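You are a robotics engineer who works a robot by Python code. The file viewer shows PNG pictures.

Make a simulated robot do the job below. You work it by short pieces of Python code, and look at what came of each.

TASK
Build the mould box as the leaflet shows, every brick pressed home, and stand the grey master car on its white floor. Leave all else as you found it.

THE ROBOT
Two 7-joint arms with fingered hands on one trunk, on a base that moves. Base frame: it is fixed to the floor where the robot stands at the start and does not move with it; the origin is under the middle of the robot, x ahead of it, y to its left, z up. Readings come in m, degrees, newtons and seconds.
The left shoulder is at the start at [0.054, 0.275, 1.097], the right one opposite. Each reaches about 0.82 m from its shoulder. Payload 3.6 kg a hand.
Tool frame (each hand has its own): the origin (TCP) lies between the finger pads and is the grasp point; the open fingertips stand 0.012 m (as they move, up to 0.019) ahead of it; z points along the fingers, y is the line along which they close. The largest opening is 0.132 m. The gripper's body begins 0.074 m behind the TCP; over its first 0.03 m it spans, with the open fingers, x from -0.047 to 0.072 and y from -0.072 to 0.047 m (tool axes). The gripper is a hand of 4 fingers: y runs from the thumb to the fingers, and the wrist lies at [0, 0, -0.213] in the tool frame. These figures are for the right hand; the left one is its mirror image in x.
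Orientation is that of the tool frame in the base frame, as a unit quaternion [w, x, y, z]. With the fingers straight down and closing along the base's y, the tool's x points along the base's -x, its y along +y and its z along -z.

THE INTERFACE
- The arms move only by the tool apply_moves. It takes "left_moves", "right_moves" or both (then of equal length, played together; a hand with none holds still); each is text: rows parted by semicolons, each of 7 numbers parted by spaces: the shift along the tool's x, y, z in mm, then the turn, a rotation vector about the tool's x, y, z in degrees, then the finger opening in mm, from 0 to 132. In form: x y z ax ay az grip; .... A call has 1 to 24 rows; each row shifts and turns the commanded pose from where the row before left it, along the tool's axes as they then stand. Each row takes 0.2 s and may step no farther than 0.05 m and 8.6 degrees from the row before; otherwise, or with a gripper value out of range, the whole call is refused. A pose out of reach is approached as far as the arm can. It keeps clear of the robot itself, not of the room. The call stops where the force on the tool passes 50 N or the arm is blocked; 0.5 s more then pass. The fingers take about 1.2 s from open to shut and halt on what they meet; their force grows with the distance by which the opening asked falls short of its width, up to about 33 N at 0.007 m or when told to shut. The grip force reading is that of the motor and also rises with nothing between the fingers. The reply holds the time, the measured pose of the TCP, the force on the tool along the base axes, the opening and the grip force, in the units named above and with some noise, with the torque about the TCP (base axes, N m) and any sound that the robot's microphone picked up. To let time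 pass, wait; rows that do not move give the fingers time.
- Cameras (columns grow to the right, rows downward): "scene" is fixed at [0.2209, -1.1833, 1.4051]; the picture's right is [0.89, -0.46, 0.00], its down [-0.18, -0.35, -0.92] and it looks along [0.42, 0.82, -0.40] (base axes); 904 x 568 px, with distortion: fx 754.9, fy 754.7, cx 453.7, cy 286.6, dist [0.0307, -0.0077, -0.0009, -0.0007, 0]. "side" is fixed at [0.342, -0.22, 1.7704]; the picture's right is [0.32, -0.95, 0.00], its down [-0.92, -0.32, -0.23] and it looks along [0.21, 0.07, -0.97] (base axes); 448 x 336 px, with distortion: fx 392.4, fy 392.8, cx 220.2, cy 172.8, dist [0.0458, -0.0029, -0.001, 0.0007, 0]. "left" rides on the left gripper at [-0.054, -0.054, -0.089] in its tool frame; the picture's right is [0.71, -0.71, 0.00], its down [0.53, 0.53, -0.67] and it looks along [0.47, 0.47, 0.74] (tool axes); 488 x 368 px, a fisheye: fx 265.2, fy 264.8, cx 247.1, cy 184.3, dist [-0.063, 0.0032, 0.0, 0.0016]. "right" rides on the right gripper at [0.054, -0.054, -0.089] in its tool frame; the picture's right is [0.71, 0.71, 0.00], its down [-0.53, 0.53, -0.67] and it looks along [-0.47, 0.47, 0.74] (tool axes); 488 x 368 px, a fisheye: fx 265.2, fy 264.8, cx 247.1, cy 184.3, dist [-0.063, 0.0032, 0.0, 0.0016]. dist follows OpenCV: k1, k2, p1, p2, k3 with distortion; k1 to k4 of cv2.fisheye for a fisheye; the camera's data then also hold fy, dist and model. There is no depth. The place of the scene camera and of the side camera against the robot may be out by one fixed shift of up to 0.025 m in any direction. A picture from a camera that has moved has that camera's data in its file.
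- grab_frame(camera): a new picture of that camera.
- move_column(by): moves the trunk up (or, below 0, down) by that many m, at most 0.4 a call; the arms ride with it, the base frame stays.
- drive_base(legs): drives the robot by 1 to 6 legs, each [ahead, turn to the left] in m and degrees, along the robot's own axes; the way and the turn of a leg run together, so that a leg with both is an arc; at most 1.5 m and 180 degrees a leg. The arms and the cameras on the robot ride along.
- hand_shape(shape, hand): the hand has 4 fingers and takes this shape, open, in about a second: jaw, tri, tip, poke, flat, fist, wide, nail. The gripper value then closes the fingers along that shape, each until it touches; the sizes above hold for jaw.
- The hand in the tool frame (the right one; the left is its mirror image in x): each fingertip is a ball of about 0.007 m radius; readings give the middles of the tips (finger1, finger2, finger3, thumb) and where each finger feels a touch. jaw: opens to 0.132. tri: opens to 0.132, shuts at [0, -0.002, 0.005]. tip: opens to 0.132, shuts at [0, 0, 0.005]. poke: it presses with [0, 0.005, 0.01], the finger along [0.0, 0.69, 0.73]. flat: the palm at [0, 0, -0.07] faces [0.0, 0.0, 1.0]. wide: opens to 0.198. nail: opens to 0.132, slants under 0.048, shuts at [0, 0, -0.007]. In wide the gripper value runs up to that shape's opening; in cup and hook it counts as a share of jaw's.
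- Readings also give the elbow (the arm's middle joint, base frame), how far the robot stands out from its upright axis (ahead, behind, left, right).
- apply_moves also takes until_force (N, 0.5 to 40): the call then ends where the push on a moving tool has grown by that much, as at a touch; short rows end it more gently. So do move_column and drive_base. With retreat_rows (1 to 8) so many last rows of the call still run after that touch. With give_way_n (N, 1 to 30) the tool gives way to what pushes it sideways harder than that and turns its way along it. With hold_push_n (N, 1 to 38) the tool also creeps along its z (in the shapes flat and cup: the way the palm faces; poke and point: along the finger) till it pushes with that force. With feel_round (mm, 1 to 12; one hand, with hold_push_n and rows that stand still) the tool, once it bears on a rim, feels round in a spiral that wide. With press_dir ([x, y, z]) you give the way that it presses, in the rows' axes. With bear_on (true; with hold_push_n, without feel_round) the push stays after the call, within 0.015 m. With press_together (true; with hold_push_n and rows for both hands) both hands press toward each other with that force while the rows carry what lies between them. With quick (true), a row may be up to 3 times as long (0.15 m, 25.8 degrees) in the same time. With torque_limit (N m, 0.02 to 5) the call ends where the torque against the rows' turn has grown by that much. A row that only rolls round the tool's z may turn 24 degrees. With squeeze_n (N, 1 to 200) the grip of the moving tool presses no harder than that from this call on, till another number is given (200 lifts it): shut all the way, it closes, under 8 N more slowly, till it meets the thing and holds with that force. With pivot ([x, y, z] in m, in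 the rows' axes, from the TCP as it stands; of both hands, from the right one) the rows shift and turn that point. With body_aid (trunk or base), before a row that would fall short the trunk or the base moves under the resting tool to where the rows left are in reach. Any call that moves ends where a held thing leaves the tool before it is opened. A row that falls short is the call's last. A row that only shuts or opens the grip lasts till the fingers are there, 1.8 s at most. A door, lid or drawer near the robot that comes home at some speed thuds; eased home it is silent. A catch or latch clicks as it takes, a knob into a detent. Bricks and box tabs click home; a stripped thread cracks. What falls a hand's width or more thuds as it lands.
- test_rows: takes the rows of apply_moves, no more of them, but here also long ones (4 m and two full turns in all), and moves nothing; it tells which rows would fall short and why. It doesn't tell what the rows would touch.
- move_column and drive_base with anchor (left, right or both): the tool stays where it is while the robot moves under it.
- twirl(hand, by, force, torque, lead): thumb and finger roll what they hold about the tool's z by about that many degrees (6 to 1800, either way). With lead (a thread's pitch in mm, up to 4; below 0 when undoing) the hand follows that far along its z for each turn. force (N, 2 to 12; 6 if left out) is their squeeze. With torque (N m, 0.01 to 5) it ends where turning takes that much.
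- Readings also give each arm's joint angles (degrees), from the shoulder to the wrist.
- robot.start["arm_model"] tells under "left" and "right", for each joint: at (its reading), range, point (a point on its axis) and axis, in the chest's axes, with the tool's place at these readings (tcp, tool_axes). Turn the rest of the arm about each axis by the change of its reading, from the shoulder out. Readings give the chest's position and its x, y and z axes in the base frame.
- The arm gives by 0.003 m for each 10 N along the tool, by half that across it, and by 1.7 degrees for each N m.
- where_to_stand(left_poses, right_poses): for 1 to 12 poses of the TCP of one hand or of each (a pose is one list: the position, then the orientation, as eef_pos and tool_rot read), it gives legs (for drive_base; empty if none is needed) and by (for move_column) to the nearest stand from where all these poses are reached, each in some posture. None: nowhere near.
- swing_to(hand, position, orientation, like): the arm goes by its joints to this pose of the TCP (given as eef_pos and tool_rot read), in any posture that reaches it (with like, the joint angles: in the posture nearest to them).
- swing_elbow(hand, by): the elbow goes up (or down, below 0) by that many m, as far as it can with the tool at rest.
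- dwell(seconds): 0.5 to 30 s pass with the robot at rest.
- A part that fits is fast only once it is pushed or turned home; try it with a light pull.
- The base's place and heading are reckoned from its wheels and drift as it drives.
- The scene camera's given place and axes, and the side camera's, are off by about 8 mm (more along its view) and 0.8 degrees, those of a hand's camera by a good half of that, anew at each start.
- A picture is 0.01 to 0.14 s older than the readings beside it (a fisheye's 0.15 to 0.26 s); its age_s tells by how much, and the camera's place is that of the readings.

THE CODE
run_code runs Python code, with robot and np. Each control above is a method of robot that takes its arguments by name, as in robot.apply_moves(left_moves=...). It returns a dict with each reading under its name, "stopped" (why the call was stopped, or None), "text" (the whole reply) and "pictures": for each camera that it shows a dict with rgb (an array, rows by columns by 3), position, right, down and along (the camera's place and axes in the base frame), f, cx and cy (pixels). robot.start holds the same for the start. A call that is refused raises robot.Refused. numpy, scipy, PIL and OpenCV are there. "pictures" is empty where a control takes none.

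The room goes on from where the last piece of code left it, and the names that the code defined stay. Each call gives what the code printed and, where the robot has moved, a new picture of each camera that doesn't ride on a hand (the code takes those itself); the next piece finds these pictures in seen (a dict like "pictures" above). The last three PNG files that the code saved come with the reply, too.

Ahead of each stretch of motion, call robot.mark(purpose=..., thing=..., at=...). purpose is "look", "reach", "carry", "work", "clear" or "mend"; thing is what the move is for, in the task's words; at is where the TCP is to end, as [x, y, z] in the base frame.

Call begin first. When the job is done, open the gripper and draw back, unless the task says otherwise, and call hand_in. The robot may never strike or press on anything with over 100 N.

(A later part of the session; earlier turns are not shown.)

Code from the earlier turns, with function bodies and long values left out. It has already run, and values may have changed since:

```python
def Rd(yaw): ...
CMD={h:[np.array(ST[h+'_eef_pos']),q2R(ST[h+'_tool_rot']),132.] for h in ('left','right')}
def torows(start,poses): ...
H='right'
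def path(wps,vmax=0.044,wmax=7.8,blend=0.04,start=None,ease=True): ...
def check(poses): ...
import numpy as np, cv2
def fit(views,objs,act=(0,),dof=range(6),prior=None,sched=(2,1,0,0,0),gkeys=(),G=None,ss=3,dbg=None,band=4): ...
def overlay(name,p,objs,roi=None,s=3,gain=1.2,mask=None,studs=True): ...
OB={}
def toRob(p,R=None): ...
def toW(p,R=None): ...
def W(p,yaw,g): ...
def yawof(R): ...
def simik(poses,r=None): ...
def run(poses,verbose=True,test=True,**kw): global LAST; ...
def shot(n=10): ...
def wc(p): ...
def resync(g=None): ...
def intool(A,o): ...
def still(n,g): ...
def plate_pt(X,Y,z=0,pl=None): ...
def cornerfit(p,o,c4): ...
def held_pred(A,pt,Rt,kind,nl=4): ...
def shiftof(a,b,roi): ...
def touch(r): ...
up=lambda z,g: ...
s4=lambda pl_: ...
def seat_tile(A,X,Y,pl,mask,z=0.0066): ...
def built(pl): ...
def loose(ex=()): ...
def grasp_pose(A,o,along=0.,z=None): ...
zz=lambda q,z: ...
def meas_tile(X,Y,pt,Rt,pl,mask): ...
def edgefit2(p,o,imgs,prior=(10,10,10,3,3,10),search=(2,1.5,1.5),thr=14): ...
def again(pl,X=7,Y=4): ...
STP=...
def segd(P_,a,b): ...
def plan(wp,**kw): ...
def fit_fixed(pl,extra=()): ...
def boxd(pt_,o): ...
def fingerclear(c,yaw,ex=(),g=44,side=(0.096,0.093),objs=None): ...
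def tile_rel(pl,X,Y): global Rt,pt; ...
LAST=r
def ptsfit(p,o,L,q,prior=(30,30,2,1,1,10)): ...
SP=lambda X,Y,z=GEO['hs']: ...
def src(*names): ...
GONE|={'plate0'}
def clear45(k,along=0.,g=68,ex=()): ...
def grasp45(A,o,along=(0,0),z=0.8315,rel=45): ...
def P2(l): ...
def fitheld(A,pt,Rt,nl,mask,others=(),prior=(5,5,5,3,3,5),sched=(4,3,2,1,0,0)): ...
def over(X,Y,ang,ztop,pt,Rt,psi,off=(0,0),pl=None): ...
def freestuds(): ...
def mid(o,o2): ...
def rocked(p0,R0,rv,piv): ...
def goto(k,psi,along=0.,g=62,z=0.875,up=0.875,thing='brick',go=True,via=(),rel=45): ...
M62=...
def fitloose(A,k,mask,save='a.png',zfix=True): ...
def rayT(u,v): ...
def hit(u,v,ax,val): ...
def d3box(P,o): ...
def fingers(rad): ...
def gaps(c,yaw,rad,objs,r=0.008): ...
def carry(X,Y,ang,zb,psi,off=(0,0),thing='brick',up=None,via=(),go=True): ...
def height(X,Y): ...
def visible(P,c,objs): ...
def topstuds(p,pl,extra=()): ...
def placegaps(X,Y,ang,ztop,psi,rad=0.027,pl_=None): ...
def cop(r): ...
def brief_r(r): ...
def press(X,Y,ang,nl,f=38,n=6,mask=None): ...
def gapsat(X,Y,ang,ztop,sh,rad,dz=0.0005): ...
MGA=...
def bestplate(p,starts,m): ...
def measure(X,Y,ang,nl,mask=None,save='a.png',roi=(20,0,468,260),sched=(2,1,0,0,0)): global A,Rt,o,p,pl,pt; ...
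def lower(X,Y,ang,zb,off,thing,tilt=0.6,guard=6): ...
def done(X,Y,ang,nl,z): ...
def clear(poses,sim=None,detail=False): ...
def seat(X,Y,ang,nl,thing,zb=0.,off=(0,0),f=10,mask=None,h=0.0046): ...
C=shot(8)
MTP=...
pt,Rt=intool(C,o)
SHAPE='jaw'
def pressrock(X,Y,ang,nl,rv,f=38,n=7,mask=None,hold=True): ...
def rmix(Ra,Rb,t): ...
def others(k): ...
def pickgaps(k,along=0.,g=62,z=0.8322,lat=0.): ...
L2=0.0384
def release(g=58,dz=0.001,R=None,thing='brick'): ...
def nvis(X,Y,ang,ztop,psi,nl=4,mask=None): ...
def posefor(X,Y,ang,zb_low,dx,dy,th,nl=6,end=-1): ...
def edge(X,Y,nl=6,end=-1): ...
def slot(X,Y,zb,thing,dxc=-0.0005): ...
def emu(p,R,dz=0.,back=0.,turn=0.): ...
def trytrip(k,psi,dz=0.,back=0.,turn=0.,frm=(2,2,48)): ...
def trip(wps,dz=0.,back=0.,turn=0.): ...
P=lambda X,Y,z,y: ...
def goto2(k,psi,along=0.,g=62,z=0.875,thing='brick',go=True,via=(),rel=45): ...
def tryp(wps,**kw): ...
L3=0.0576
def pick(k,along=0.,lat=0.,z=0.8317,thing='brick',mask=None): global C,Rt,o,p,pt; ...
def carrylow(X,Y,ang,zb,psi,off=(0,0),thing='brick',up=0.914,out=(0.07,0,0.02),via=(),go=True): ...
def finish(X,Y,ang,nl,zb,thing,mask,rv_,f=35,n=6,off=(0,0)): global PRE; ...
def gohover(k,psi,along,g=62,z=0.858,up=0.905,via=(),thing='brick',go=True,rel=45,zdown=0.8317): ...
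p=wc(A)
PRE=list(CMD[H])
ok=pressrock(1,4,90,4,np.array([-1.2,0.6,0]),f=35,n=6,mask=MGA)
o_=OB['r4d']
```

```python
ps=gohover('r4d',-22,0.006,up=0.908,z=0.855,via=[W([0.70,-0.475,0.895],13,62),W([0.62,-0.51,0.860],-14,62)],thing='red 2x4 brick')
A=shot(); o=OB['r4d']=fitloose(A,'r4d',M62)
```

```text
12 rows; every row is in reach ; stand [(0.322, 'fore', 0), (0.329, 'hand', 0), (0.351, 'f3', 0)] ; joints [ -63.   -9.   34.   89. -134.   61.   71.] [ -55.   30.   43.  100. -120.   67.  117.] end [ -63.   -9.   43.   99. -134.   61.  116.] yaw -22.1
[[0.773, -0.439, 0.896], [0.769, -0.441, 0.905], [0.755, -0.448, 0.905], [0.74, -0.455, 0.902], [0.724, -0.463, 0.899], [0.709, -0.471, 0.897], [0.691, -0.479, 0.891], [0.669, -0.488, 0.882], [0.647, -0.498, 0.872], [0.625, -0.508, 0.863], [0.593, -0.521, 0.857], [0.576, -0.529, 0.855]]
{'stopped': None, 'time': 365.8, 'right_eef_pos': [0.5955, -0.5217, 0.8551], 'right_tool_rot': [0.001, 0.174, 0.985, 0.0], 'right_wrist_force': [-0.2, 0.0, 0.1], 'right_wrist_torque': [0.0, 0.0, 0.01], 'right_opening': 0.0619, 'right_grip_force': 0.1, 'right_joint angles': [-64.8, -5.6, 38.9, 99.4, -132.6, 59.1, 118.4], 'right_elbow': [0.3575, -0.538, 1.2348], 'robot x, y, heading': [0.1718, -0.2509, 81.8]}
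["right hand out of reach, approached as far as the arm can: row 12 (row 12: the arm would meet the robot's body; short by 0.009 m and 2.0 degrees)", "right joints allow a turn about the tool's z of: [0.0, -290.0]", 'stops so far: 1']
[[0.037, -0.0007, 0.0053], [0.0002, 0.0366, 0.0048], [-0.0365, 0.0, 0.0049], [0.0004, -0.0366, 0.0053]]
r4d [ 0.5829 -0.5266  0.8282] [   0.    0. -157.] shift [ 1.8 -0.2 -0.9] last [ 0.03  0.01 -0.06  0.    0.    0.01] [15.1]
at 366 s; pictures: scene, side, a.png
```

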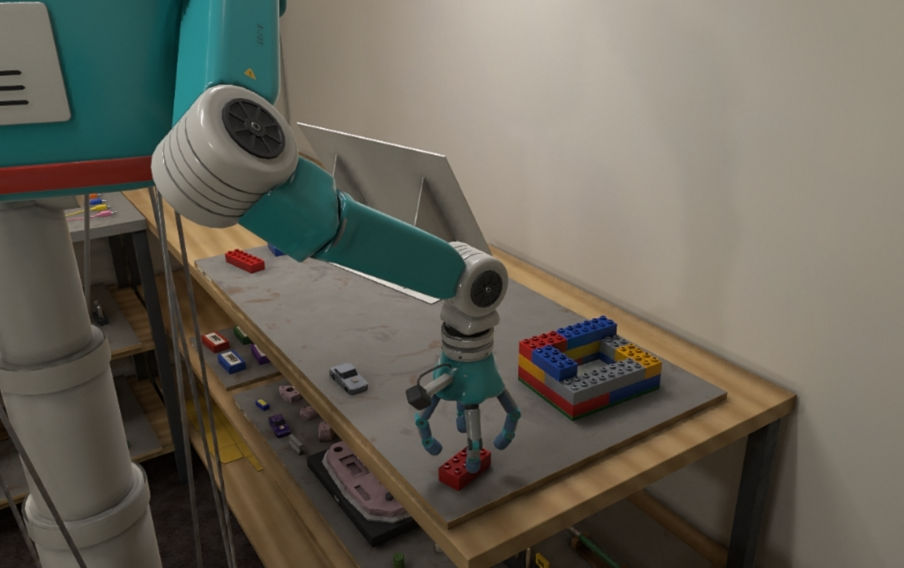

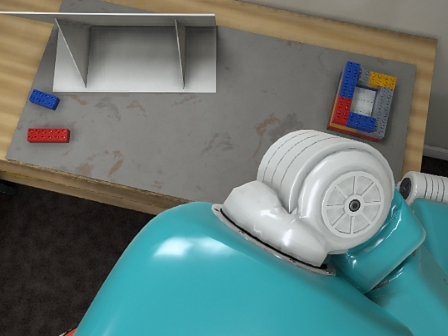

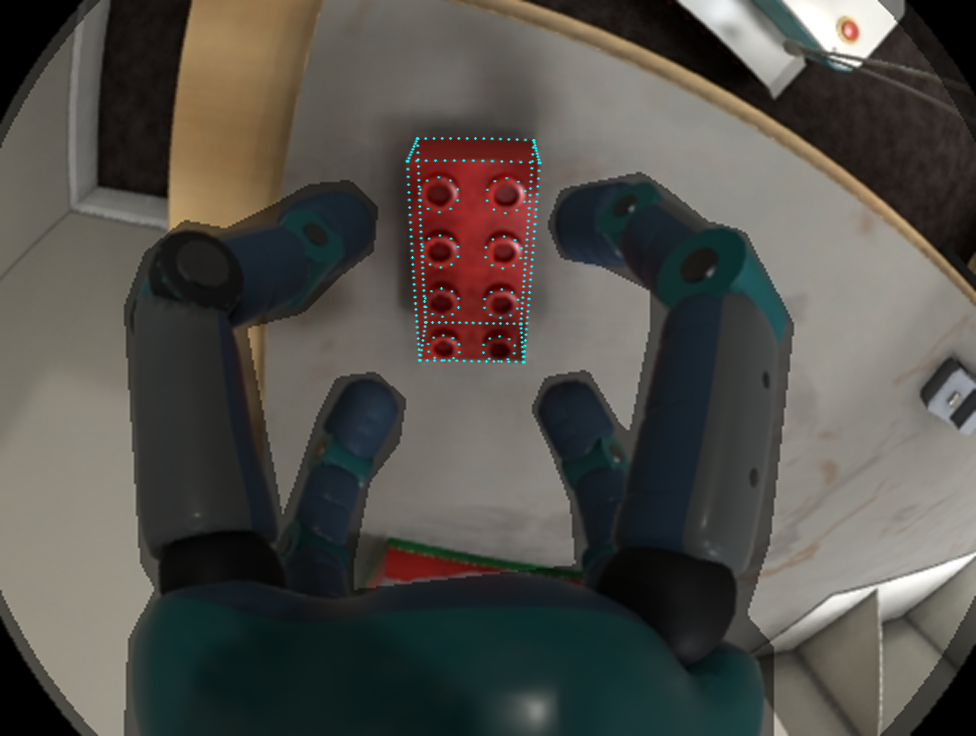

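```python
print(resync(62)); A=shot(); o=OB['r4d']=fitloose(A,'r4d',M62,save=None)
print(CMD[H][0],yawof(CMD[H][1]))
def slant(k,along,z=0.8317,g=62):
    o_=OB[k]; q,R=grasp45(A,o_,o_['R'].apply([along,0,0])[:2],z); p0=CMD[H][0]
    ax=toRob(o_['p'],o_['R'])[1].apply([1,0,0]); ax[2]=0; s=np.dot(q-p0,ax)
    return [(zz(q-ax*s*f,z_),R,g) for f,z_ in ((0.8,p0[2]-0.007),(0.4,z+0.008),(0,z+0.002),(0,z))],s
for al in (0.006,0.005,0.004):
    ps,s=slant('r4d',al); print(al,round(s,4),check(ps),np.round(simik(ps)[-1][0]))
```

```text
0.0004106811608677469
r4d [ 0.5829 -0.5266  0.8282] [   0.    0. -157.] shift [-0. -0.  0.] last [ 0.03  0.01 -0.06  0.    0.    0.  ] [15.0]
[ 0.5953 -0.5213  0.8563] -19.78890579345527
0.006 0.0093 every row is in reach [ -62.   -7.   40.   94. -134.   57.  116.]
0.005 0.0083 every row is in reach [ -62.   -7.   40.   94. -134.   57.  117.]
0.004 0.0073 every row is in reach [ -61.   -7.   40.   94. -134.   57.  117.]
at 366 s; pictures: scene, side
```

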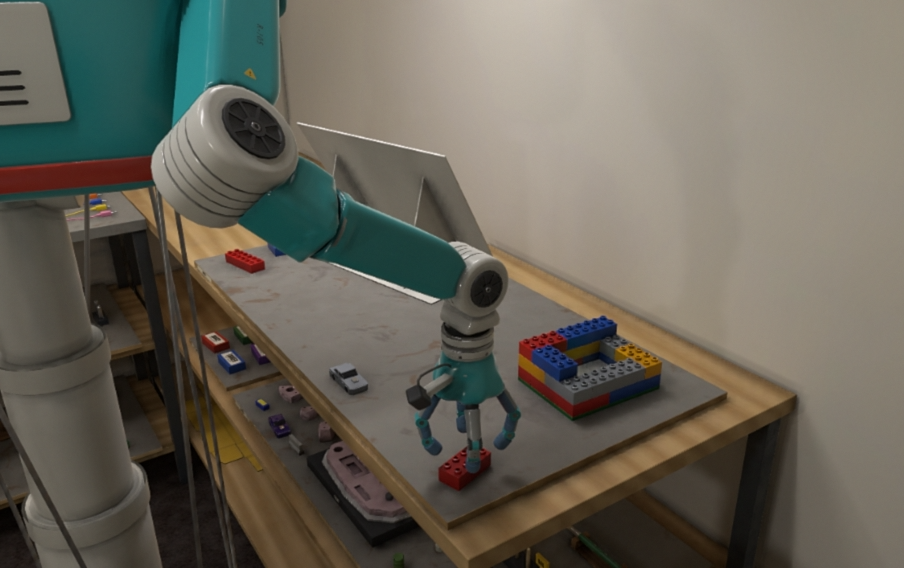

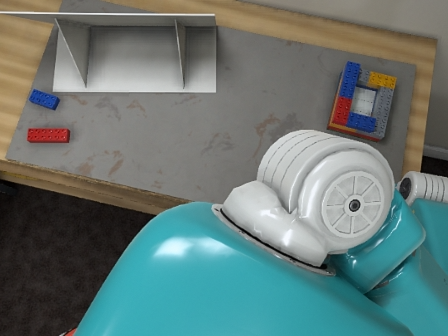

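```python
def gripfit(k,along,z,mask):
    global pt,Rt,o,C,p
    o=OB[k]
    r=run(still(1,0),verbose=False); print(r['right_opening'],r['right_grip_force'],r['right_wrist_force'],r['right_fingertips'],touch(r))
    C=shot(8); p=wc(C); _,Rt=intool(C,o); ax=Rt.apply([1,0,0]); ax[2]=0; best=None
    for s in (0,0.002,-0.002):
        pt_=np.r_[(-ax*(along+s))[:2]+[-0.0002,0.0002],z-0.8312]; o_=held_pred(C,pt_,Rt,'brick',o['nl'])
        os_,inf=fit([(p,mask)],[o_],act=(0,),dof=(0,1,5),sched=(4,3,2,1,0))
        os_,inf=fit([(p,mask)],os_,act=(0,),prior=(3,3,3,1,1,3),sched=(1,0,0,0))
        if best is None or inf['err'][0]<best[1]['err'][0]-0.2: best=(os_[0],inf)
        if np.abs(inf['last'][:3]).max()<0.1: break
    o=best[0]; pt,Rt=intool(C,o); print('held',np.round(pt*1e3,1),np.round(best[1]['last'],2),best[1]['err']); GONE.add(k)
    overlay('a.png',p,[o],roi=(100,60,380,240),s=3,mask=mask)
    return r['right_opening']>0.038 and r['right_grip_force']>25 and abs(pt[2]-0.001)<0.003
ps,s=slant('r4d',0.006); robot.mark(purpose='reach',thing='red 2x4 brick',at=list(map(float,ps[-1][0])))
r=run(ps,verbose=False); print(r['short'],r['right_eef_pos'],r['right_wrist_force'],touch(r))
if not r['short'] and r['right_wrist_force'][2]<3:
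    print(gripfit('r4d',0.006,0.8317,MGA)); pl=OB['plate']
    ps=carrylow(9,4,90,L3+0.009,48,off=(0,-0.0013),thing='red 2x4 brick',up=0.914,out=(0.06,0.022,0.028),via=[W([0.71,-0.485,0.908],5,0)],go=False)
```

```text
False [0.5861, -0.5253, 0.8307] [-0.3, 0.7, 0.1] []
0.0451 32.7 [0.0, 0.7, 0.5] [[0.0273, -0.0002, 0.0042], [-0.0006, 0.0277, 0.0042], [-0.026, 0.0001, 0.0035], [-0.0001, -0.0253, 0.0032]] ['right_touch: [[0.0251, -0.0028, 0.0082], [-0.0029, 0.0257, 0.0059], [-0.025, 0.0018, 0.0096], [0.0021, -0.0243, 0.0054]]']
held [-4.6  3.9  0.1] [-0.03 -0.01  0.05  0.    0.01  0.01] [13.5]
True
13 rows; every row is in reach ; joints [ -63.   -7.   37.   56. -134.   58.   57.] [ -39.   45.   42.   99. -114.   69.  122.] end [ -39.   45.   37.   56. -114.   68.   57.] yaw 47.6
[[0.576, -0.529, 0.842], [0.588, -0.524, 0.851], [0.625, -0.512, 0.858], [0.651, -0.503, 0.869], [0.672, -0.497, 0.883], [0.693, -0.49, 0.897], [0.718, -0.483, 0.908], [0.752, -0.474, 0.909], [0.787, -0.464, 0.91], [0.821, -0.455, 0.912], [0.856, -0.445, 0.913], [0.891, -0.435, 0.913], [0.901, -0.433, 0.903]]
at 368 s; pictures: scene, side, a.png
```

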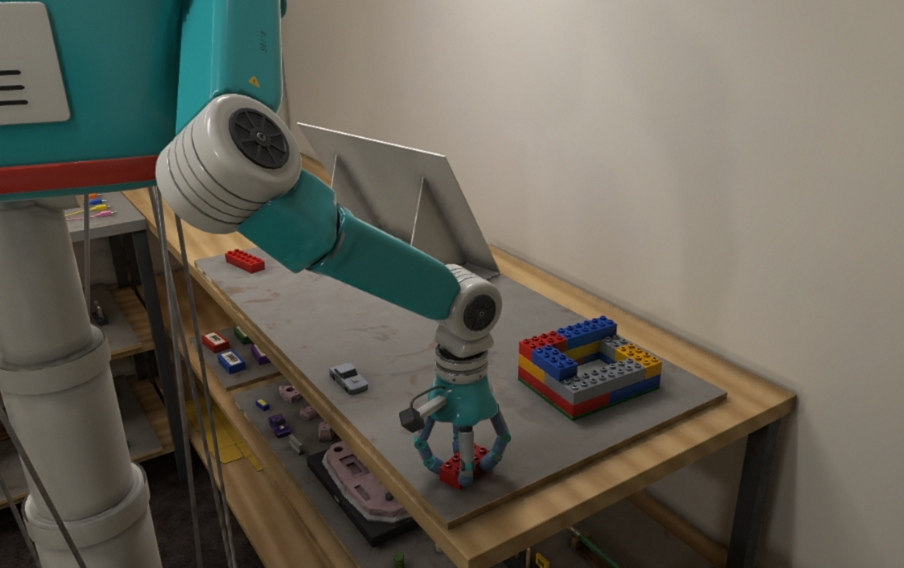

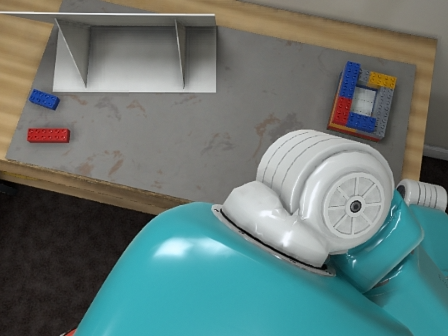

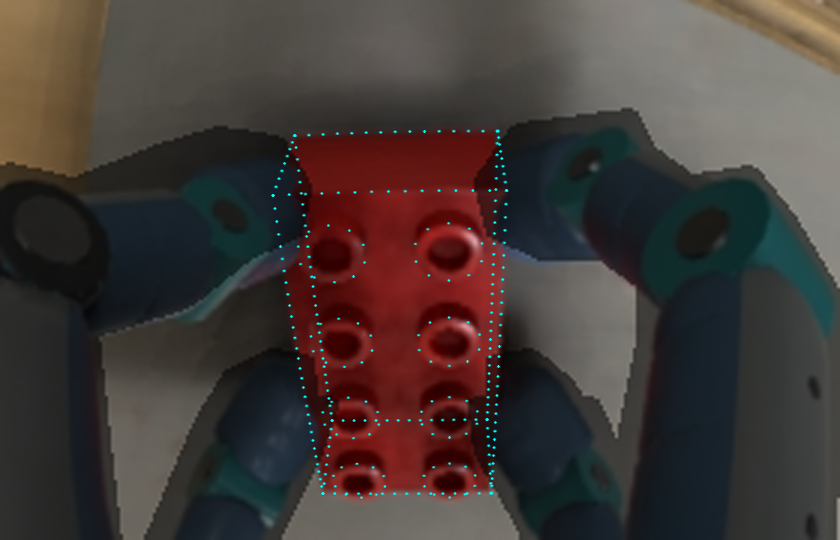

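```python
ps=carrylow(9,4,90,L3+0.009,48,off=(0,-0.0013),thing='red 2x4 brick',up=0.915,out=(0.06,0.022,0.028),via=[W([0.71,-0.485,0.910],5,0)])
measure(9,4,90,4,MGA)
```

```text
13 rows; every row is in reach ; joints [ -63.   -7.   37.   56. -134.   58.   57.] [ -39.   45.   42.   99. -114.   69.  122.] end [ -39.   45.   37.   56. -114.   68.   57.] yaw 47.6
[[0.576, -0.529, 0.842], [0.588, -0.524, 0.851], [0.625, -0.511, 0.858], [0.651, -0.503, 0.87], [0.672, -0.497, 0.884], [0.693, -0.49, 0.899], [0.718, -0.483, 0.91], [0.752, -0.474, 0.911], [0.788, -0.464, 0.912], [0.822, -0.454, 0.913], [0.857, -0.445, 0.914], [0.892, -0.435, 0.914], [0.901, -0.433, 0.903]]
{'stopped': None, 'time': 371.7, 'right_eef_pos': [0.9098, -0.4254, 0.9016], 'right_tool_rot': [0.0, -0.404, 0.915, -0.001], 'right_wrist_force': [0.4, 0.0, -0.5], 'right_wrist_torque': [-0.03, 0.01, -0.03], 'right_opening': 0.0451, 'right_grip_force': 32.3, 'right_joint angles': [-37.6, 43.2, 42.2, 57.2, -118.2, 71.0, 55.7], 'right_elbow': [0.6418, -0.4616, 1.2225], 'robot x, y, heading': [0.1718, -0.251, 81.8]}
["right joints allow a turn about the tool's z of: [130.0, -230.0]", 'stops so far: 1']
[[0.0273, -0.0002, 0.0042], [-0.0006, 0.0277, 0.0042], [-0.026, 0.0001, 0.0035], [-0.0001, -0.0253, 0.0032]] ['right_touch: [[0.0255, -0.0034, 0.008], [-0.0019, 0.0263, 0.0057], [-0.0246, 0.0028, 0.0095], [0.0014, -0.0244, 0.0045]]']
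plate [ 0.8366 -0.4295  0.8172] [-0.4   0.04  2.54] n 33 med 0.16 | held [-4.8  4.   0.2] err [16.4]
rel [ 0.87  0.29 85.7  -0.   -0.22  0.25] [ 0.85  0.05 86.31 -0.59 -0.24  0.32] 8 0.27
at 372 s; pictures: scene, side, a.png
```

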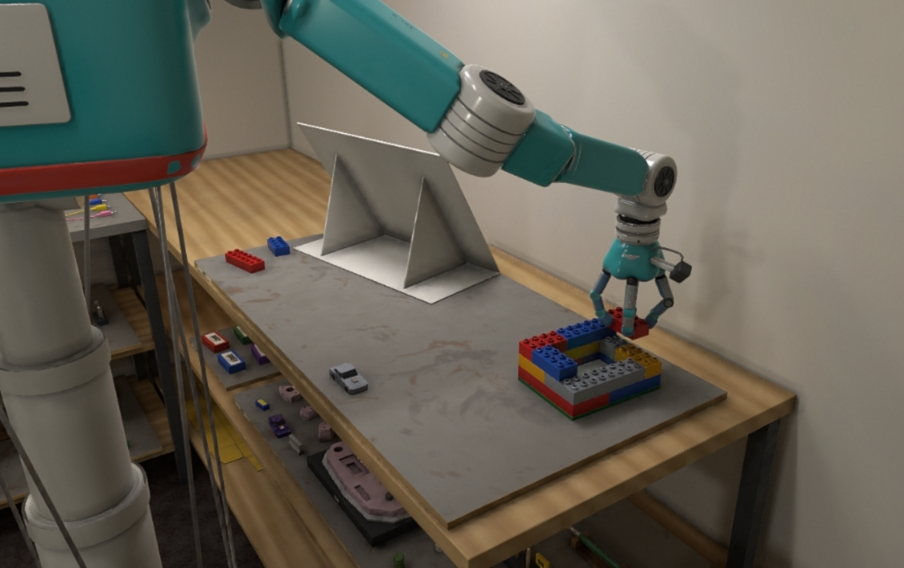

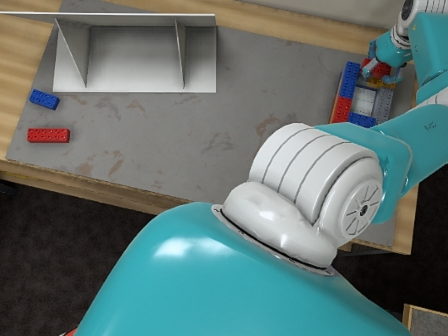

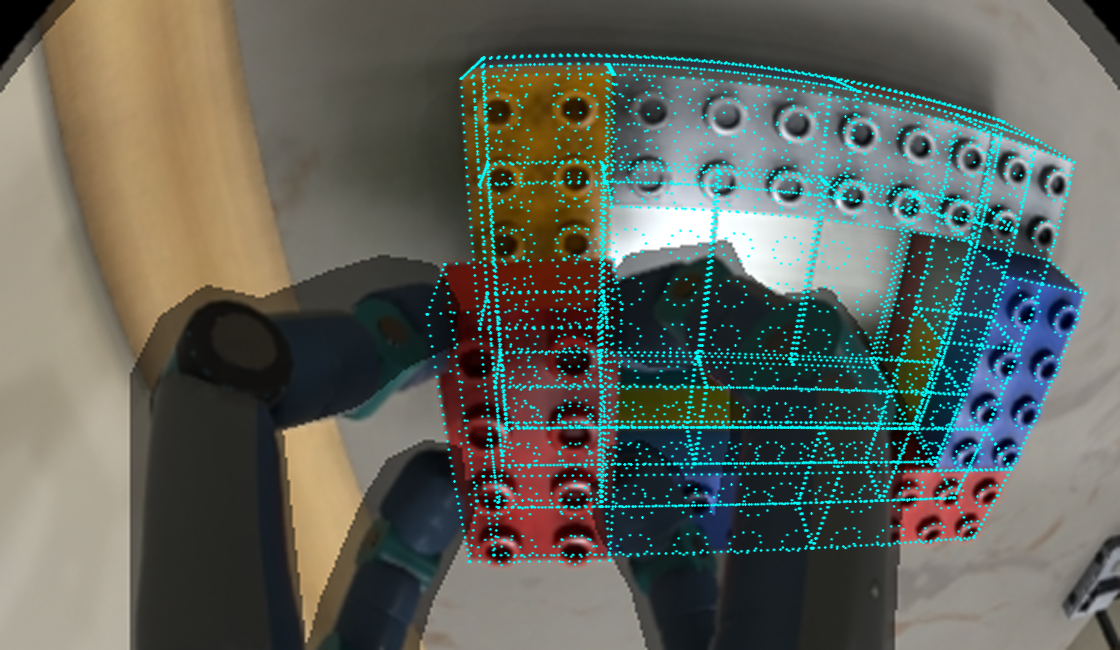

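```python
r=lower(9,4,90,L2+0.0066,(0,-0.0013),'red 2x4 brick'); measure(9,4,90,4,MGA,save=None)
ok=finish(9,4,90,4,L2,'red 2x4 brick',MGA,[-1.2,0.3,0],f=35,n=6); print(ok)
```

```text
None [0.9099, -0.4256, 0.8812] cmd [ 0.9095 -0.4263  0.8809] [0.6, -0.4, 0.0] [0.0, -0.03, 0.01]
plate [ 0.8365 -0.4287  0.8172] [-0.33  0.09  2.64] n 35 med 0.17 | held [-4.6  3.9 -0.1] err [15.1]
rel [-1.51 -2.22 63.85 -0.26 -0.14  0.16] [-1.5  -2.02 64.01 -0.44 -0.18  0.22] 8 0.21
slid [-0.2, -0.4, 0.2]
None t 376.1 [0.9108, -0.4246, 0.8783] cmd [ 0.9101 -0.4239  0.8735] F [-2.1, -1.3, 10.5] T [0.02, 0.09, 0.04] cop [-7.3  4.2] brick at [0.3 6. ] []
plate [ 0.8365 -0.429   0.8176] [-0.37  0.17  2.7 ] n 36 med 0.19 | held [-4.6  3.9 -0.1] err [15.3]
rel [ 0.07 -0.03 60.61  0.31  0.27 -0.11] [ 0.03 -0.22 61.2  -0.06  0.4  -0.06] 8 0.17
None t 377.4 [0.9109, -0.4239, 0.8742] cmd [ 0.9101 -0.4233  0.8582] F [-6.2, -1.9, 34.8] T [0.34, 0.18, -0.08] cop [-1.5 11.2] brick at [0.3 6. ] ['heard: click']
[[0.0273, -0.0002, 0.0042], [-0.0006, 0.0277, 0.0042], [-0.026, 0.0001, 0.0035], [-0.0001, -0.0253, 0.0032]] ['right_touch: [[0.0248, -0.0031, 0.0097], [-0.0032, 0.0263, 0.0072], [-0.0252, 0.0043, 0.0096], [0.0007, -0.0237, 0.0039]]']
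plate [ 0.8378 -0.4286  0.8174] [-0.25  0.17  2.62] n 38 med 0.17 | held [-4.4  3.8 -0.8] err [14.4]
rel [ 0.04 -0.07 57.26  0.4   0.19  0.03] [ 0.02 -0.09 57.59  0.17  0.64  0.1 ] 8 0.17
True
at 377 s; pictures: scene, side, a.png
```

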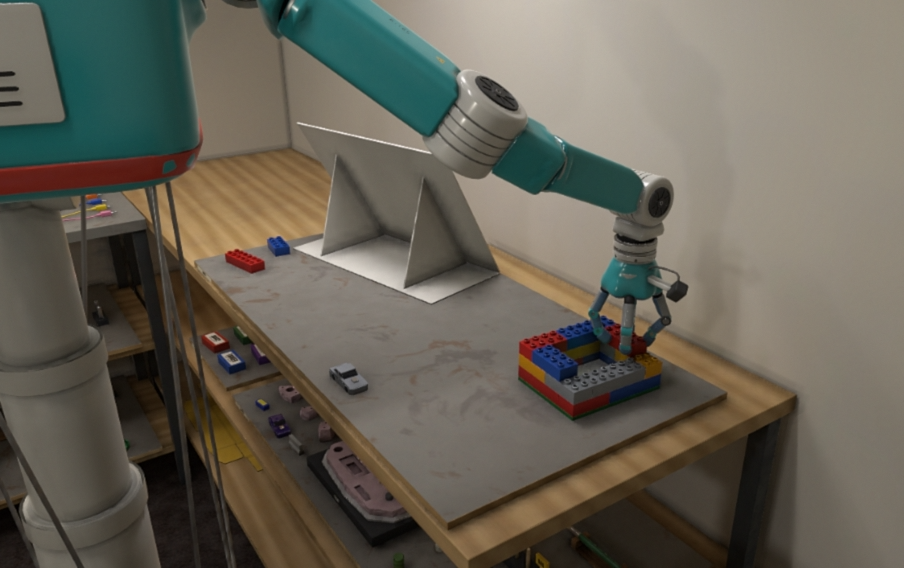

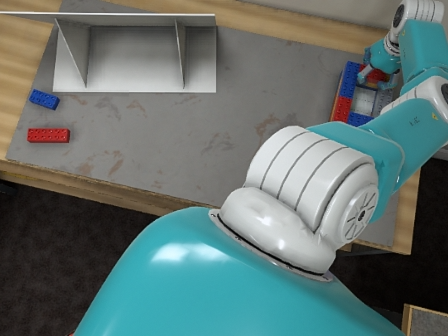

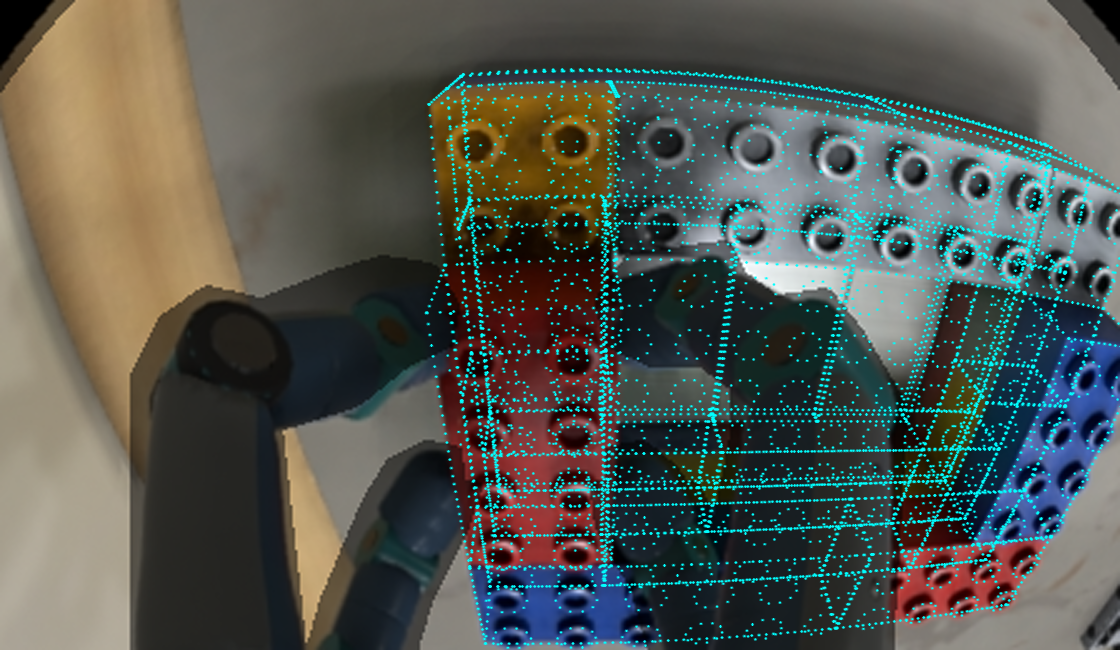

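```python
done(9,4,90,4,L3); r=release(thing='red 2x4 brick',R=rmix(CMD[H][1],PRE[1],0.5))
print(LAST['text'])
```

```text
released None [0.9099, -0.423, 0.875] [0.3, -0.1, 0.1] 0.0583 [[0.0365, 0.0002, 0.0049], [-0.0001, 0.0357, 0.005], [-0.0354, -0.0005, 0.0043], [-0.0001, -0.035, 0.0045]] [] []
time: 378.9
left_eef_pos: [0.268, 0.1573, 1.3329]
left_tool_rot: [-0.001, -0.655, 0.755, -0.001]
left_wrist_force: [-0.6, 0.1, -0.5]
left_wrist_torque: [-0.03, 0.0, -0.03]
left_opening: 0.1318
left_grip_force: 0.0
left_shape: jaw
left_fingertips: [[-0.0726, -0.0001, 0.0047], [0.0002, 0.0725, 0.0049], [0.073, -0.0001, 0.0048], [0.0006, -0.0722, 0.0054]]
left_joint angles: [105.4, 20.5, -69.2, 76.8, -75.4, 97.2, -10.4]
left_elbow: [-0.0161, 0.1155, 1.5038]
right_eef_pos: [0.9099, -0.423, 0.875]
right_tool_rot: [-0.003, -0.401, 0.916, -0.003]
right_wrist_force: [0.3, -0.1, 0.1]
right_wrist_torque: [0.0, 0.01, 0.02]
right_opening: 0.0583
right_grip_force: 0.1
right_shape: jaw
right_fingertips: [[0.0365, 0.0002, 0.0049], [-0.0001, 0.0357, 0.005], [-0.0354, -0.0005, 0.0043], [-0.0001, -0.035, 0.0045]]
right_joint angles: [-33.6, 43.7, 39.2, 49.7, -118.3, 67.5, 53.2]
right_elbow: [0.6515, -0.4441, 1.2153]
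right joints allow a turn about the tool's z of: [130.0, -230.0]
trunk travel left (down, up): [-0.669, 0.007]
robot x, y, heading: [0.1718, -0.2509, 81.8]
stands out: [0.498, 0.259, 0.343, 0.815]
chest position: [0.1721, -0.2509, 1.3906]
chest axes: [[0.1427, 0.9898, 0.0], [-0.9898, 0.1427, 0.0001], [0.0001, 0.0, 1.0]]
stops so far: 1
at 379 s; pictures: scene, side
```

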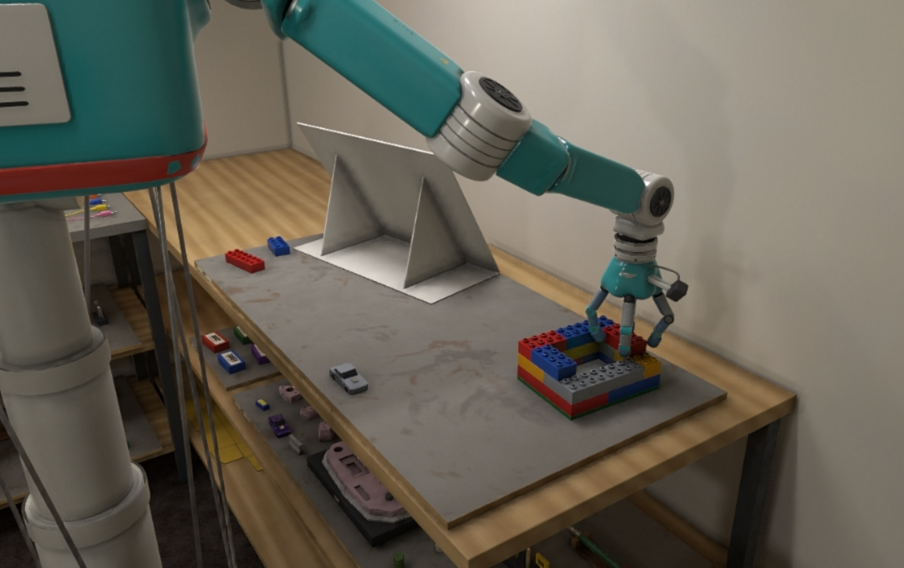

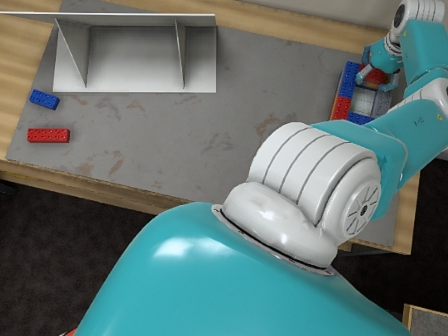

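```python
b=OB['b4c']; cb=b['p']+[0,-0.012,0]
def tripto(c,psi,dz,back,turn,zh=0.875,tilt=0):
    wps=[W([0.88,-0.40,0.91],48,62),W([0.64,-0.1,0.895],(psi+48)/2,62),W([0.565,0.16,0.885],psi,62),W(zz(c,zh),psi,62),W(zz(c,0.8317),psi,62)]
    return trip(wps,dz,back,turn)
for dz in (-0.1,-0.15,-0.2,-0.25):
    for turn in (0,5,10):
        print(dz,turn,tripto(cb,89.4,dz,0,turn,0.865))
```

```text
-0.1 0 ('(row 12: the arm is stretched; short by 0.014 m and 0.0 degrees; the l', [63, 16, -35, 5, -129, 64, 79])
-0.1 5 ('(row 13: the arm is stretched; short by 0.024 m and 0.0 degrees; the l', [59, 21, -21, 11, -140, 68, 80])
-0.1 10 ('ok', [56, 25, -15, 12, -143, 70, 80])
-0.15 0 ('(row 13: the arm is stretched; short by 0.032 m and 0.0 degrees; the l', [65, 19, -33, 11, -131, 72, 81])
-0.15 5 ('ok', [63, 23, -26, 11, -135, 74, 80])
-0.15 10 ('ok', [47, 32, -18, 40, -140, 85, 90])
-0.2 0 ('(row 14: the arm is stretched; short by 0.013 m and 0.0 degrees; the l', [70, 21, -38, 11, -125, 77, 81])
-0.2 5 ('ok', [58, 31, -32, 34, -129, 86, 91])
-0.2 10 ('ok', [50, 41, -32, 50, -124, 88, 98])
-0.25 0 ('ok', [72, 25, -45, 18, -118, 84, 85])
-0.25 5 ('ok', [61, 38, -41, 44, -118, 90, 96])
-0.25 10 ('ok', [-63, 144, 33, 93, -55, 38, 108])
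at 379 s; pictures: scene, side
```

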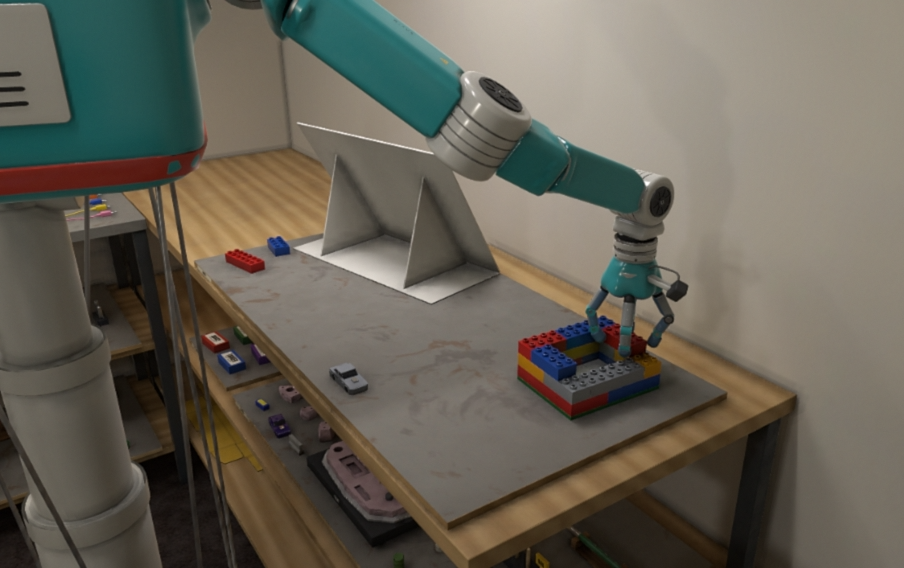

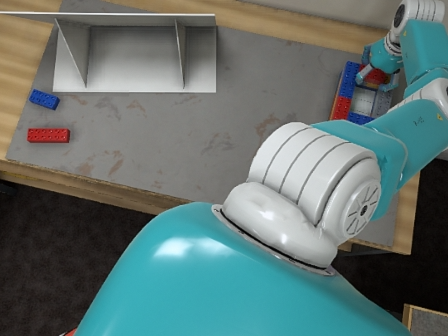

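```python
def tripc(wps,dz=0.,turn=0.,shape='jaw'):
    global STP,SHAPE
    ps=path([(*emu(p_,R_,dz,0,turn),g_) for p_,R_,g_ in wps]); c=check(ps); sim=simik(ps); Qs=np.array([s[0] for s in sim])
    S0,sh=STP,SHAPE; STP=np.array([toW(emu(toRob(x),Rd(0),dz,0,turn)[0]) for x in S0]); SHAPE=shape
    try: cl=clear(ps[len(ps)//3:],sim[len(ps)//3:])
    finally: STP=S0; SHAPE=sh
    return ('ok' if c=='every row is in reach' else c[c.find('(row'):][:70]),np.round(Qs[-1]).astype(int).tolist(),cl,'elbow z',round(sim[-1][2][3][2]+dz,3)
p81=plate_pt(7.25,1); p31=plate_pt(4.16,1); r6=OB['r6b']
for dz,turn in ((-0.15,0),(-0.22,0),(-0.25,0),(-0.28,0),(-0.15,6),(-0.18,6)):
    print('---',dz,turn)
    print(' b4c',tripc([W([0.88,-0.40,0.91],48,62),W([0.64,-0.1,0.895],70,62),W([0.565,0.16,0.885],89.4,62),W(zz(cb,0.865),89.4,62),W(zz(cb,0.8317),89.4,62)],dz,turn,'tip'))
    print(' p81',tripc([W([0.88,-0.40,0.91],48,62),W(zz(p81,0.91),2.6,0),W(zz(p81,0.858),2.6,0)],dz,turn))
    print(' p31',tripc([W([0.88,-0.40,0.91],48,62),W(zz(p31,0.91),47.6,0),W(zz(p31,0.858),47.6,0)],dz,turn))
```

```text
--- -0.15 0
 b4c ('(row 13: the arm is stretched; short by 0.032 m and 0.0 degrees; the l', [65, 19, -33, 11, -131, 72, 81], [(0.007, 'cam', 17), (0.016, 'fore', 15), (0.024, 'hand', 15)], 'elbow z', np.float64(1.148))
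 p81 ('ok', [-52, 39, 56, 78, -116, 84, 103], [(0.301, 'fore', 0), (0.308, 'hand', 0), (0.318, 'f2', 1)], 'elbow z', np.float64(1.111))
 p31 ('ok', [-60, 34, 53, 90, -112, 80, 64], [(0.302, 'fore', 1), (0.309, 'hand', 1), (0.323, 'f2', 1)], 'elbow z', np.float64(1.13))
--- -0.22 0
 b4c ('(row 14: the arm is stretched; short by 0.006 m and 0.0 degrees; the l', [72, 22, -40, 11, -123, 79, 81], [(0.007, 'cam', 17), (0.011, 'fore', 16), (0.019, 'hand', 16)], 'elbow z', np.float64(1.113))
 p81 ('ok', [-58, 41, 63, 84, -110, 91, 106], [(0.301, 'fore', 0), (0.308, 'hand', 1), (0.318, 'f2', 1)], 'elbow z', np.float64(1.075))
 p31 ('ok', [-61, 33, 64, 97, -112, 93, 65], [(0.3, 'fore', 2), (0.308, 'hand', 2), (0.324, 'f2', 2)], 'elbow z', np.float64(1.067))
--- -0.25 0
 b4c ('ok', [72, 25, -45, 18, -118, 84, 85], [(0.007, 'cam', 18), (0.01, 'fore', 17), (0.018, 'hand', 17)], 'elbow z', np.float64(1.09))
 p81 ('ok', [-59, 42, 67, 86, -109, 95, 107], [(0.3, 'fore', 1), (0.307, 'hand', 1), (0.318, 'f2', 2)], 'elbow z', np.float64(1.055))
 p31 ('ok', [-61, 33, 69, 99, -111, 98, 65], [(0.3, 'fore', 2), (0.307, 'hand', 2), (0.323, 'f2', 2)], 'elbow z', np.float64(1.041))
--- -0.28 0
 b4c ('ok', [72, 30, -48, 27, -114, 88, 89], [(0.007, 'cam', 19), (0.01, 'fore', 18), (0.018, 'hand', 18)], 'elbow z', np.float64(1.067))
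 p81 ('ok', [-60, 43, 71, 87, -109, 100, 107], [(0.3, 'fore', 1), (0.307, 'hand', 2), (0.318, 'f2', 2)], 'elbow z', np.float64(1.03))
 p31 ('ok', [-61, 34, 74, 100, -109, 103, 66], [(0.3, 'fore', 3), (0.307, 'hand', 3), (0.322, 'f2', 3)], 'elbow z', np.float64(1.015))
--- -0.15 6
 b4c ('ok', [59, 26, -25, 20, -136, 77, 84], [(0.007, 'cam', 17), (0.01, 'fore', 16), (0.018, 'hand', 16)], 'elbow z', np.float64(1.129))
 p81 ('ok', [-58, 34, 59, 75, -113, 82, 100], [(0.291, 'fore', 0), (0.298, 'hand', 0), (0.313, 'f2', 0)], 'elbow z', np.float64(1.124))
 p31 ('ok', [-60, 25, 61, 88, -116, 84, 58], [(0.284, 'fore', 0), (0.292, 'hand', 0), (0.31, 'f3', 0)], 'elbow z', np.float64(1.114))
--- -0.18 6
 b4c ('ok', [56, 30, -28, 33, -133, 84, 89], [(0.007, 'cam', 17), (0.01, 'fore', 16), (0.018, 'hand', 16)], 'elbow z', np.float64(1.094))
 p81 ('ok', [-59, 33, 64, 79, -113, 87, 100], [(0.288, 'fore', 0), (0.296, 'hand', 0), (0.313, 'f2', 0)], 'elbow z', np.float64(1.099))
 p31 ('ok', [-61, 24, 66, 91, -116, 89, 58], [(0.281, 'fore', 0), (0.289, 'hand', 0), (0.309, 'f3', 0)], 'elbow z', np.float64(1.087))
at 379 s; pictures: scene, side
```

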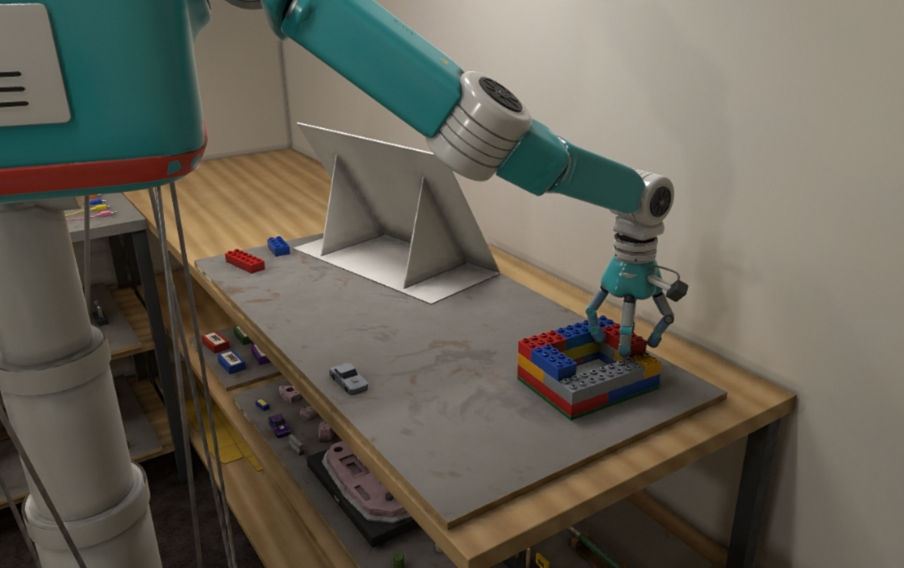

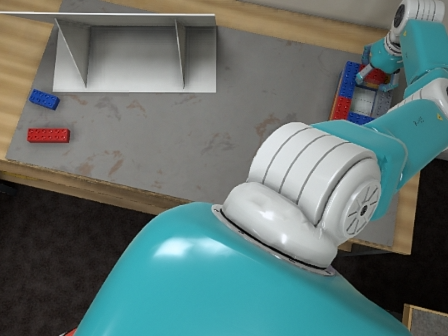

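```python
for dz in (-0.25,-0.27):
    print(' b4c',tripc([W([0.88,-0.40,0.91],60,62),W([0.70,-0.24,0.90],150,62),W([0.60,-0.05,0.89],235,62),W([0.555,0.16,0.88],269.4,50),W(zz(cb,0.865),269.4,50),W(zz(cb,0.8317),269.4,44)],dz,0,'tip'))
    print(' p81',tripc([W([0.88,-0.40,0.91],100,62),W(zz(p81,0.91),182.6,0),W(zz(p81,0.858),182.6,0)],dz,0))
    for psi,al in ((154,-0.0185),(154,0.0185),(244,-0.0185)):
        c6=r6['p']+r6['R'].apply([al,0,0])
        print(' r6b',psi,np.round(c6,3),tripc([W([0.88,-0.40,0.91],100,62),W([0.64,-0.1,0.895],psi,62),W(zz(c6,0.875),psi,62),W(zz(c6,0.8317),psi,62)],dz,0))
print(STP.shape, STP.min(0),STP.max(0)); print(STP[np.argsort(np.linalg.norm(STP[:,:2]-cb[:2],axis=1))[:5]])
```

```text
 b4c ('ok', [-63, 144, 42, 98, -61, 38, -71], [(0.032, 'f2', 24), (0.038, 'hand', 26), (0.058, 'fore', 27)], 'elbow z', np.float64(1.292))
 p81 ('ok', [-60, 42, 66, 86, -108, 94, -73], [(0.3, 'fore', 0), (0.302, 'f3', 0), (0.306, 'hand', 0)], 'elbow z', np.float64(1.058))
 r6b 154 [0.5   0.299 0.829] ('ok', [64, 29, -47, 50, -118, 91, 44], [(0.039, 'upper', 12), (0.048, 'fore', 12), (0.057, 'cam', 14)], 'elbow z', np.float64(1.053))
 r6b 154 [0.513 0.264 0.829] ('ok', [58, 35, -46, 66, -117, 94, 49], [(0.04, 'upper', 13), (0.048, 'fore', 12), (0.058, 'cam', 15)], 'elbow z', np.float64(1.038))
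 r6b 244 [0.5   0.299 0.829] ('ok', [65, 29, -48, 50, -117, 90, -46], [(0.036, 'upper', 19), (0.045, 'fore', 19), (0.068, 'cam', 8)], 'elbow z', np.float64(1.056))
 b4c ('(row 18: joint 1, 2 at its end (1 is at the shoulder); short by 0.041 ', [-63, 144, 43, 97, -61, 40, -72], [(0.032, 'f2', 24), (0.038, 'hand', 26), (0.052, 'fore', 27)], 'elbow z', np.float64(1.273))
 p81 ('ok', [-60, 43, 69, 87, -108, 98, -72], [(0.3, 'fore', 0), (0.302, 'f3', 0), (0.306, 'hand', 0)], 'elbow z', np.float64(1.042))
 r6b 154 [0.5   0.299 0.829] ('ok', [66, 30, -49, 52, -115, 92, 45], [(0.035, 'upper', 13), (0.044, 'fore', 12), (0.057, 'cam', 15)], 'elbow z', np.float64(1.045))
 r6b 154 [0.513 0.264 0.829] ('ok', [60, 37, -47, 67, -114, 95, 51], [(0.036, 'upper', 13), (0.044, 'fore', 12), (0.057, 'cam', 15)], 'elbow z', np.float64(1.031))
 r6b 244 [0.5   0.299 0.829] ('ok', [-63, 144, 48, 105, -66, 40, -35], [(0.068, 'cam', 8), (0.09, 'fore', 11), (0.094, 'hand', 11)], 'elbow z', np.float64(1.275))
(520, 3) [ 0.6541 -0.0562  0.811 ] [0.9316 0.3892 1.075 ]
[[0.6543 0.3407 1.075 ]
 [0.659  0.327  1.075 ]
 [0.6637 0.3133 1.075 ]
 [0.6636 0.3439 1.0577]
 [0.6684 0.3302 1.0577]]
at 379 s; pictures: scene, side
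```

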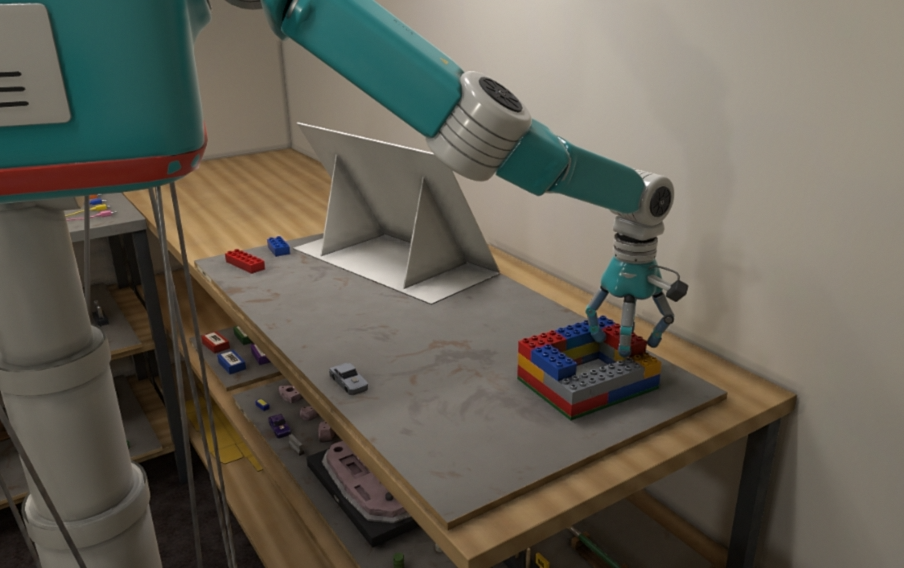

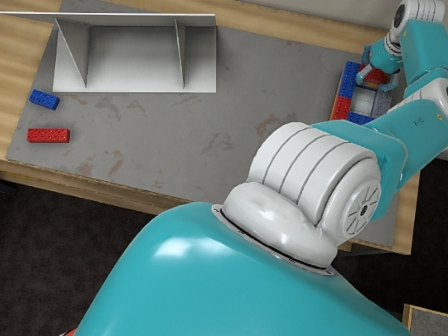

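```python
p0,R0,g0=CMD[H]; first=(p0+[0,0,0.02],R0,g0)
wp=[(zz(p0,0.908),Rd(yawof(R0)),g0),W([0.72,-0.27,0.905],125,62),W([0.62,-0.06,0.93],195,62),W([0.565,0.14,1.03],250,62),W([0.56,0.295,1.155],269.4,62)]
ps=[first]+path(wp,blend=0.03,vmax=0.044,wmax=8.2,start=first); sim=simik(ps); Qs=np.array([s[0] for s in sim])
print(len(ps),check(ps),clear(ps,sim,True)); print(np.round(Qs[::3])); print(np.round(Qs[-1]),np.round(sim[-1][2],3))
print(max(np.linalg.norm(np.array(x[:3])) for x in torows(CMD[H],ps)),max(np.linalg.norm(np.array(x[3:6])) for x in torows(CMD[H],ps)))
# afterwards, with the trunk 0.28 lower
ps2=ps+path([(*emu(*W([0.585,0.319,0.86],269.4,0)[:2],-0.28),50),(*emu(*W([0.593,0.323,0.8317],269.4,0)[:2],-0.28),50)],start=ps[-1]); print(check(ps2),np.round(simik(ps2)[-1][0]))
print(nvis(8,1,0,L3+0.028,182.6,4,MTP),nvis(8,1,0,L3+0.004,182.6,4,MTP)); print(len(nvis(8,1,0,L3+0.004,2.6,4,MTP)))
```

```text
32 every row is in reach [(0.059, 'cam', 16), (0.081, 'f2', 28), (0.098, 'f1', 27), (0.098, 'hand', 27), (0.107, 'fore', 16), (0.13, 'f3', 30), (0.134, 'upper', 25), (0.135, 'th', 16)]
[[ -36.   44.   40.   55. -118.   70.   56.]
 [ -43.   40.   38.   74. -119.   71.   53.]
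 [ -47.   38.   30.   91. -123.   70.   45.]
 [ -48.   39.   21.  104. -128.   70.   36.]
 [ -44.   44.   11.  112. -133.   72.   29.]
 [ -32.   49.    0.  116. -136.   77.   20.]
 [ -17.   52.  -12.  116. -135.   82.    7.]
 [   2.   53.  -22.  112. -131.   89.   -9.]
 [  21.   50.  -29.  104. -126.   95.  -29.]
 [  41.   45.  -34.   88. -121.   99.  -50.]
 [  63.   37.  -38.   58. -119.  101.  -73.]]
[  66.   35.  -39.   53. -119.  100.  -77.] [[ 0.387 -0.263  1.392]
 [ 0.454 -0.254  1.404]
 [ 0.503 -0.179  1.378]
 [ 0.599  0.014  1.331]
 [ 0.603  0.111  1.333]
 [ 0.56   0.299  1.368]
 [ 0.56   0.299  1.313]]
44.01897080009303 8.21114369501468
every row is in reach [  74.   26.  -41.   18. -121.   87.  -96.]
[(0.5, 4.5), (0.5, 5.5), (0.5, 6.5), (0.5, 7.5), (1.5, 0.5), (1.5, 5.5), (1.5, 6.5), (1.5, 7.5), (2.5, 0.5), (2.5, 1.5), (2.5, 6.5), (2.5, 7.5), (3.5, 1.5), (3.5, 6.5), (3.5, 7.5), (4.5, 6.5), (4.5, 7.5), (5.5, 6.5), (5.5, 7.5), (6.5, 6.5), (6.5, 7.5), (7.5, 6.5), (7.5, 7.5), (8.5, 2.5), (8.5, 3.5), (8.5, 4.5), (8.5, 5.5), (8.5, 6.5), (8.5, 7.5), (9.5, 2.5), (9.5, 3.5), (9.5, 4.5), (9.5, 5.5), (9.5, 6.5)] [(0.5, 4.5), (0.5, 5.5), (0.5, 6.5), (0.5, 7.5), (1.5, 4.5), (1.5, 5.5), (1.5, 6.5), (1.5, 7.5), (2.5, 0.5), (2.5, 6.5), (2.5, 7.5), (3.5, 0.5), (3.5, 1.5), (3.5, 6.5), (3.5, 7.5), (4.5, 6.5), (4.5, 7.5), (5.5, 6.5), (5.5, 7.5), (6.5, 6.5), (6.5, 7.5), (7.5, 6.5), (7.5, 7.5), (8.5, 3.5), (8.5, 4.5), (8.5, 5.5), (8.5, 6.5), (8.5, 7.5), (9.5, 2.5), (9.5, 3.5), (9.5, 4.5), (9.5, 5.5), (9.5, 6.5)]
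27
at 379 s; pictures: scene, side
```

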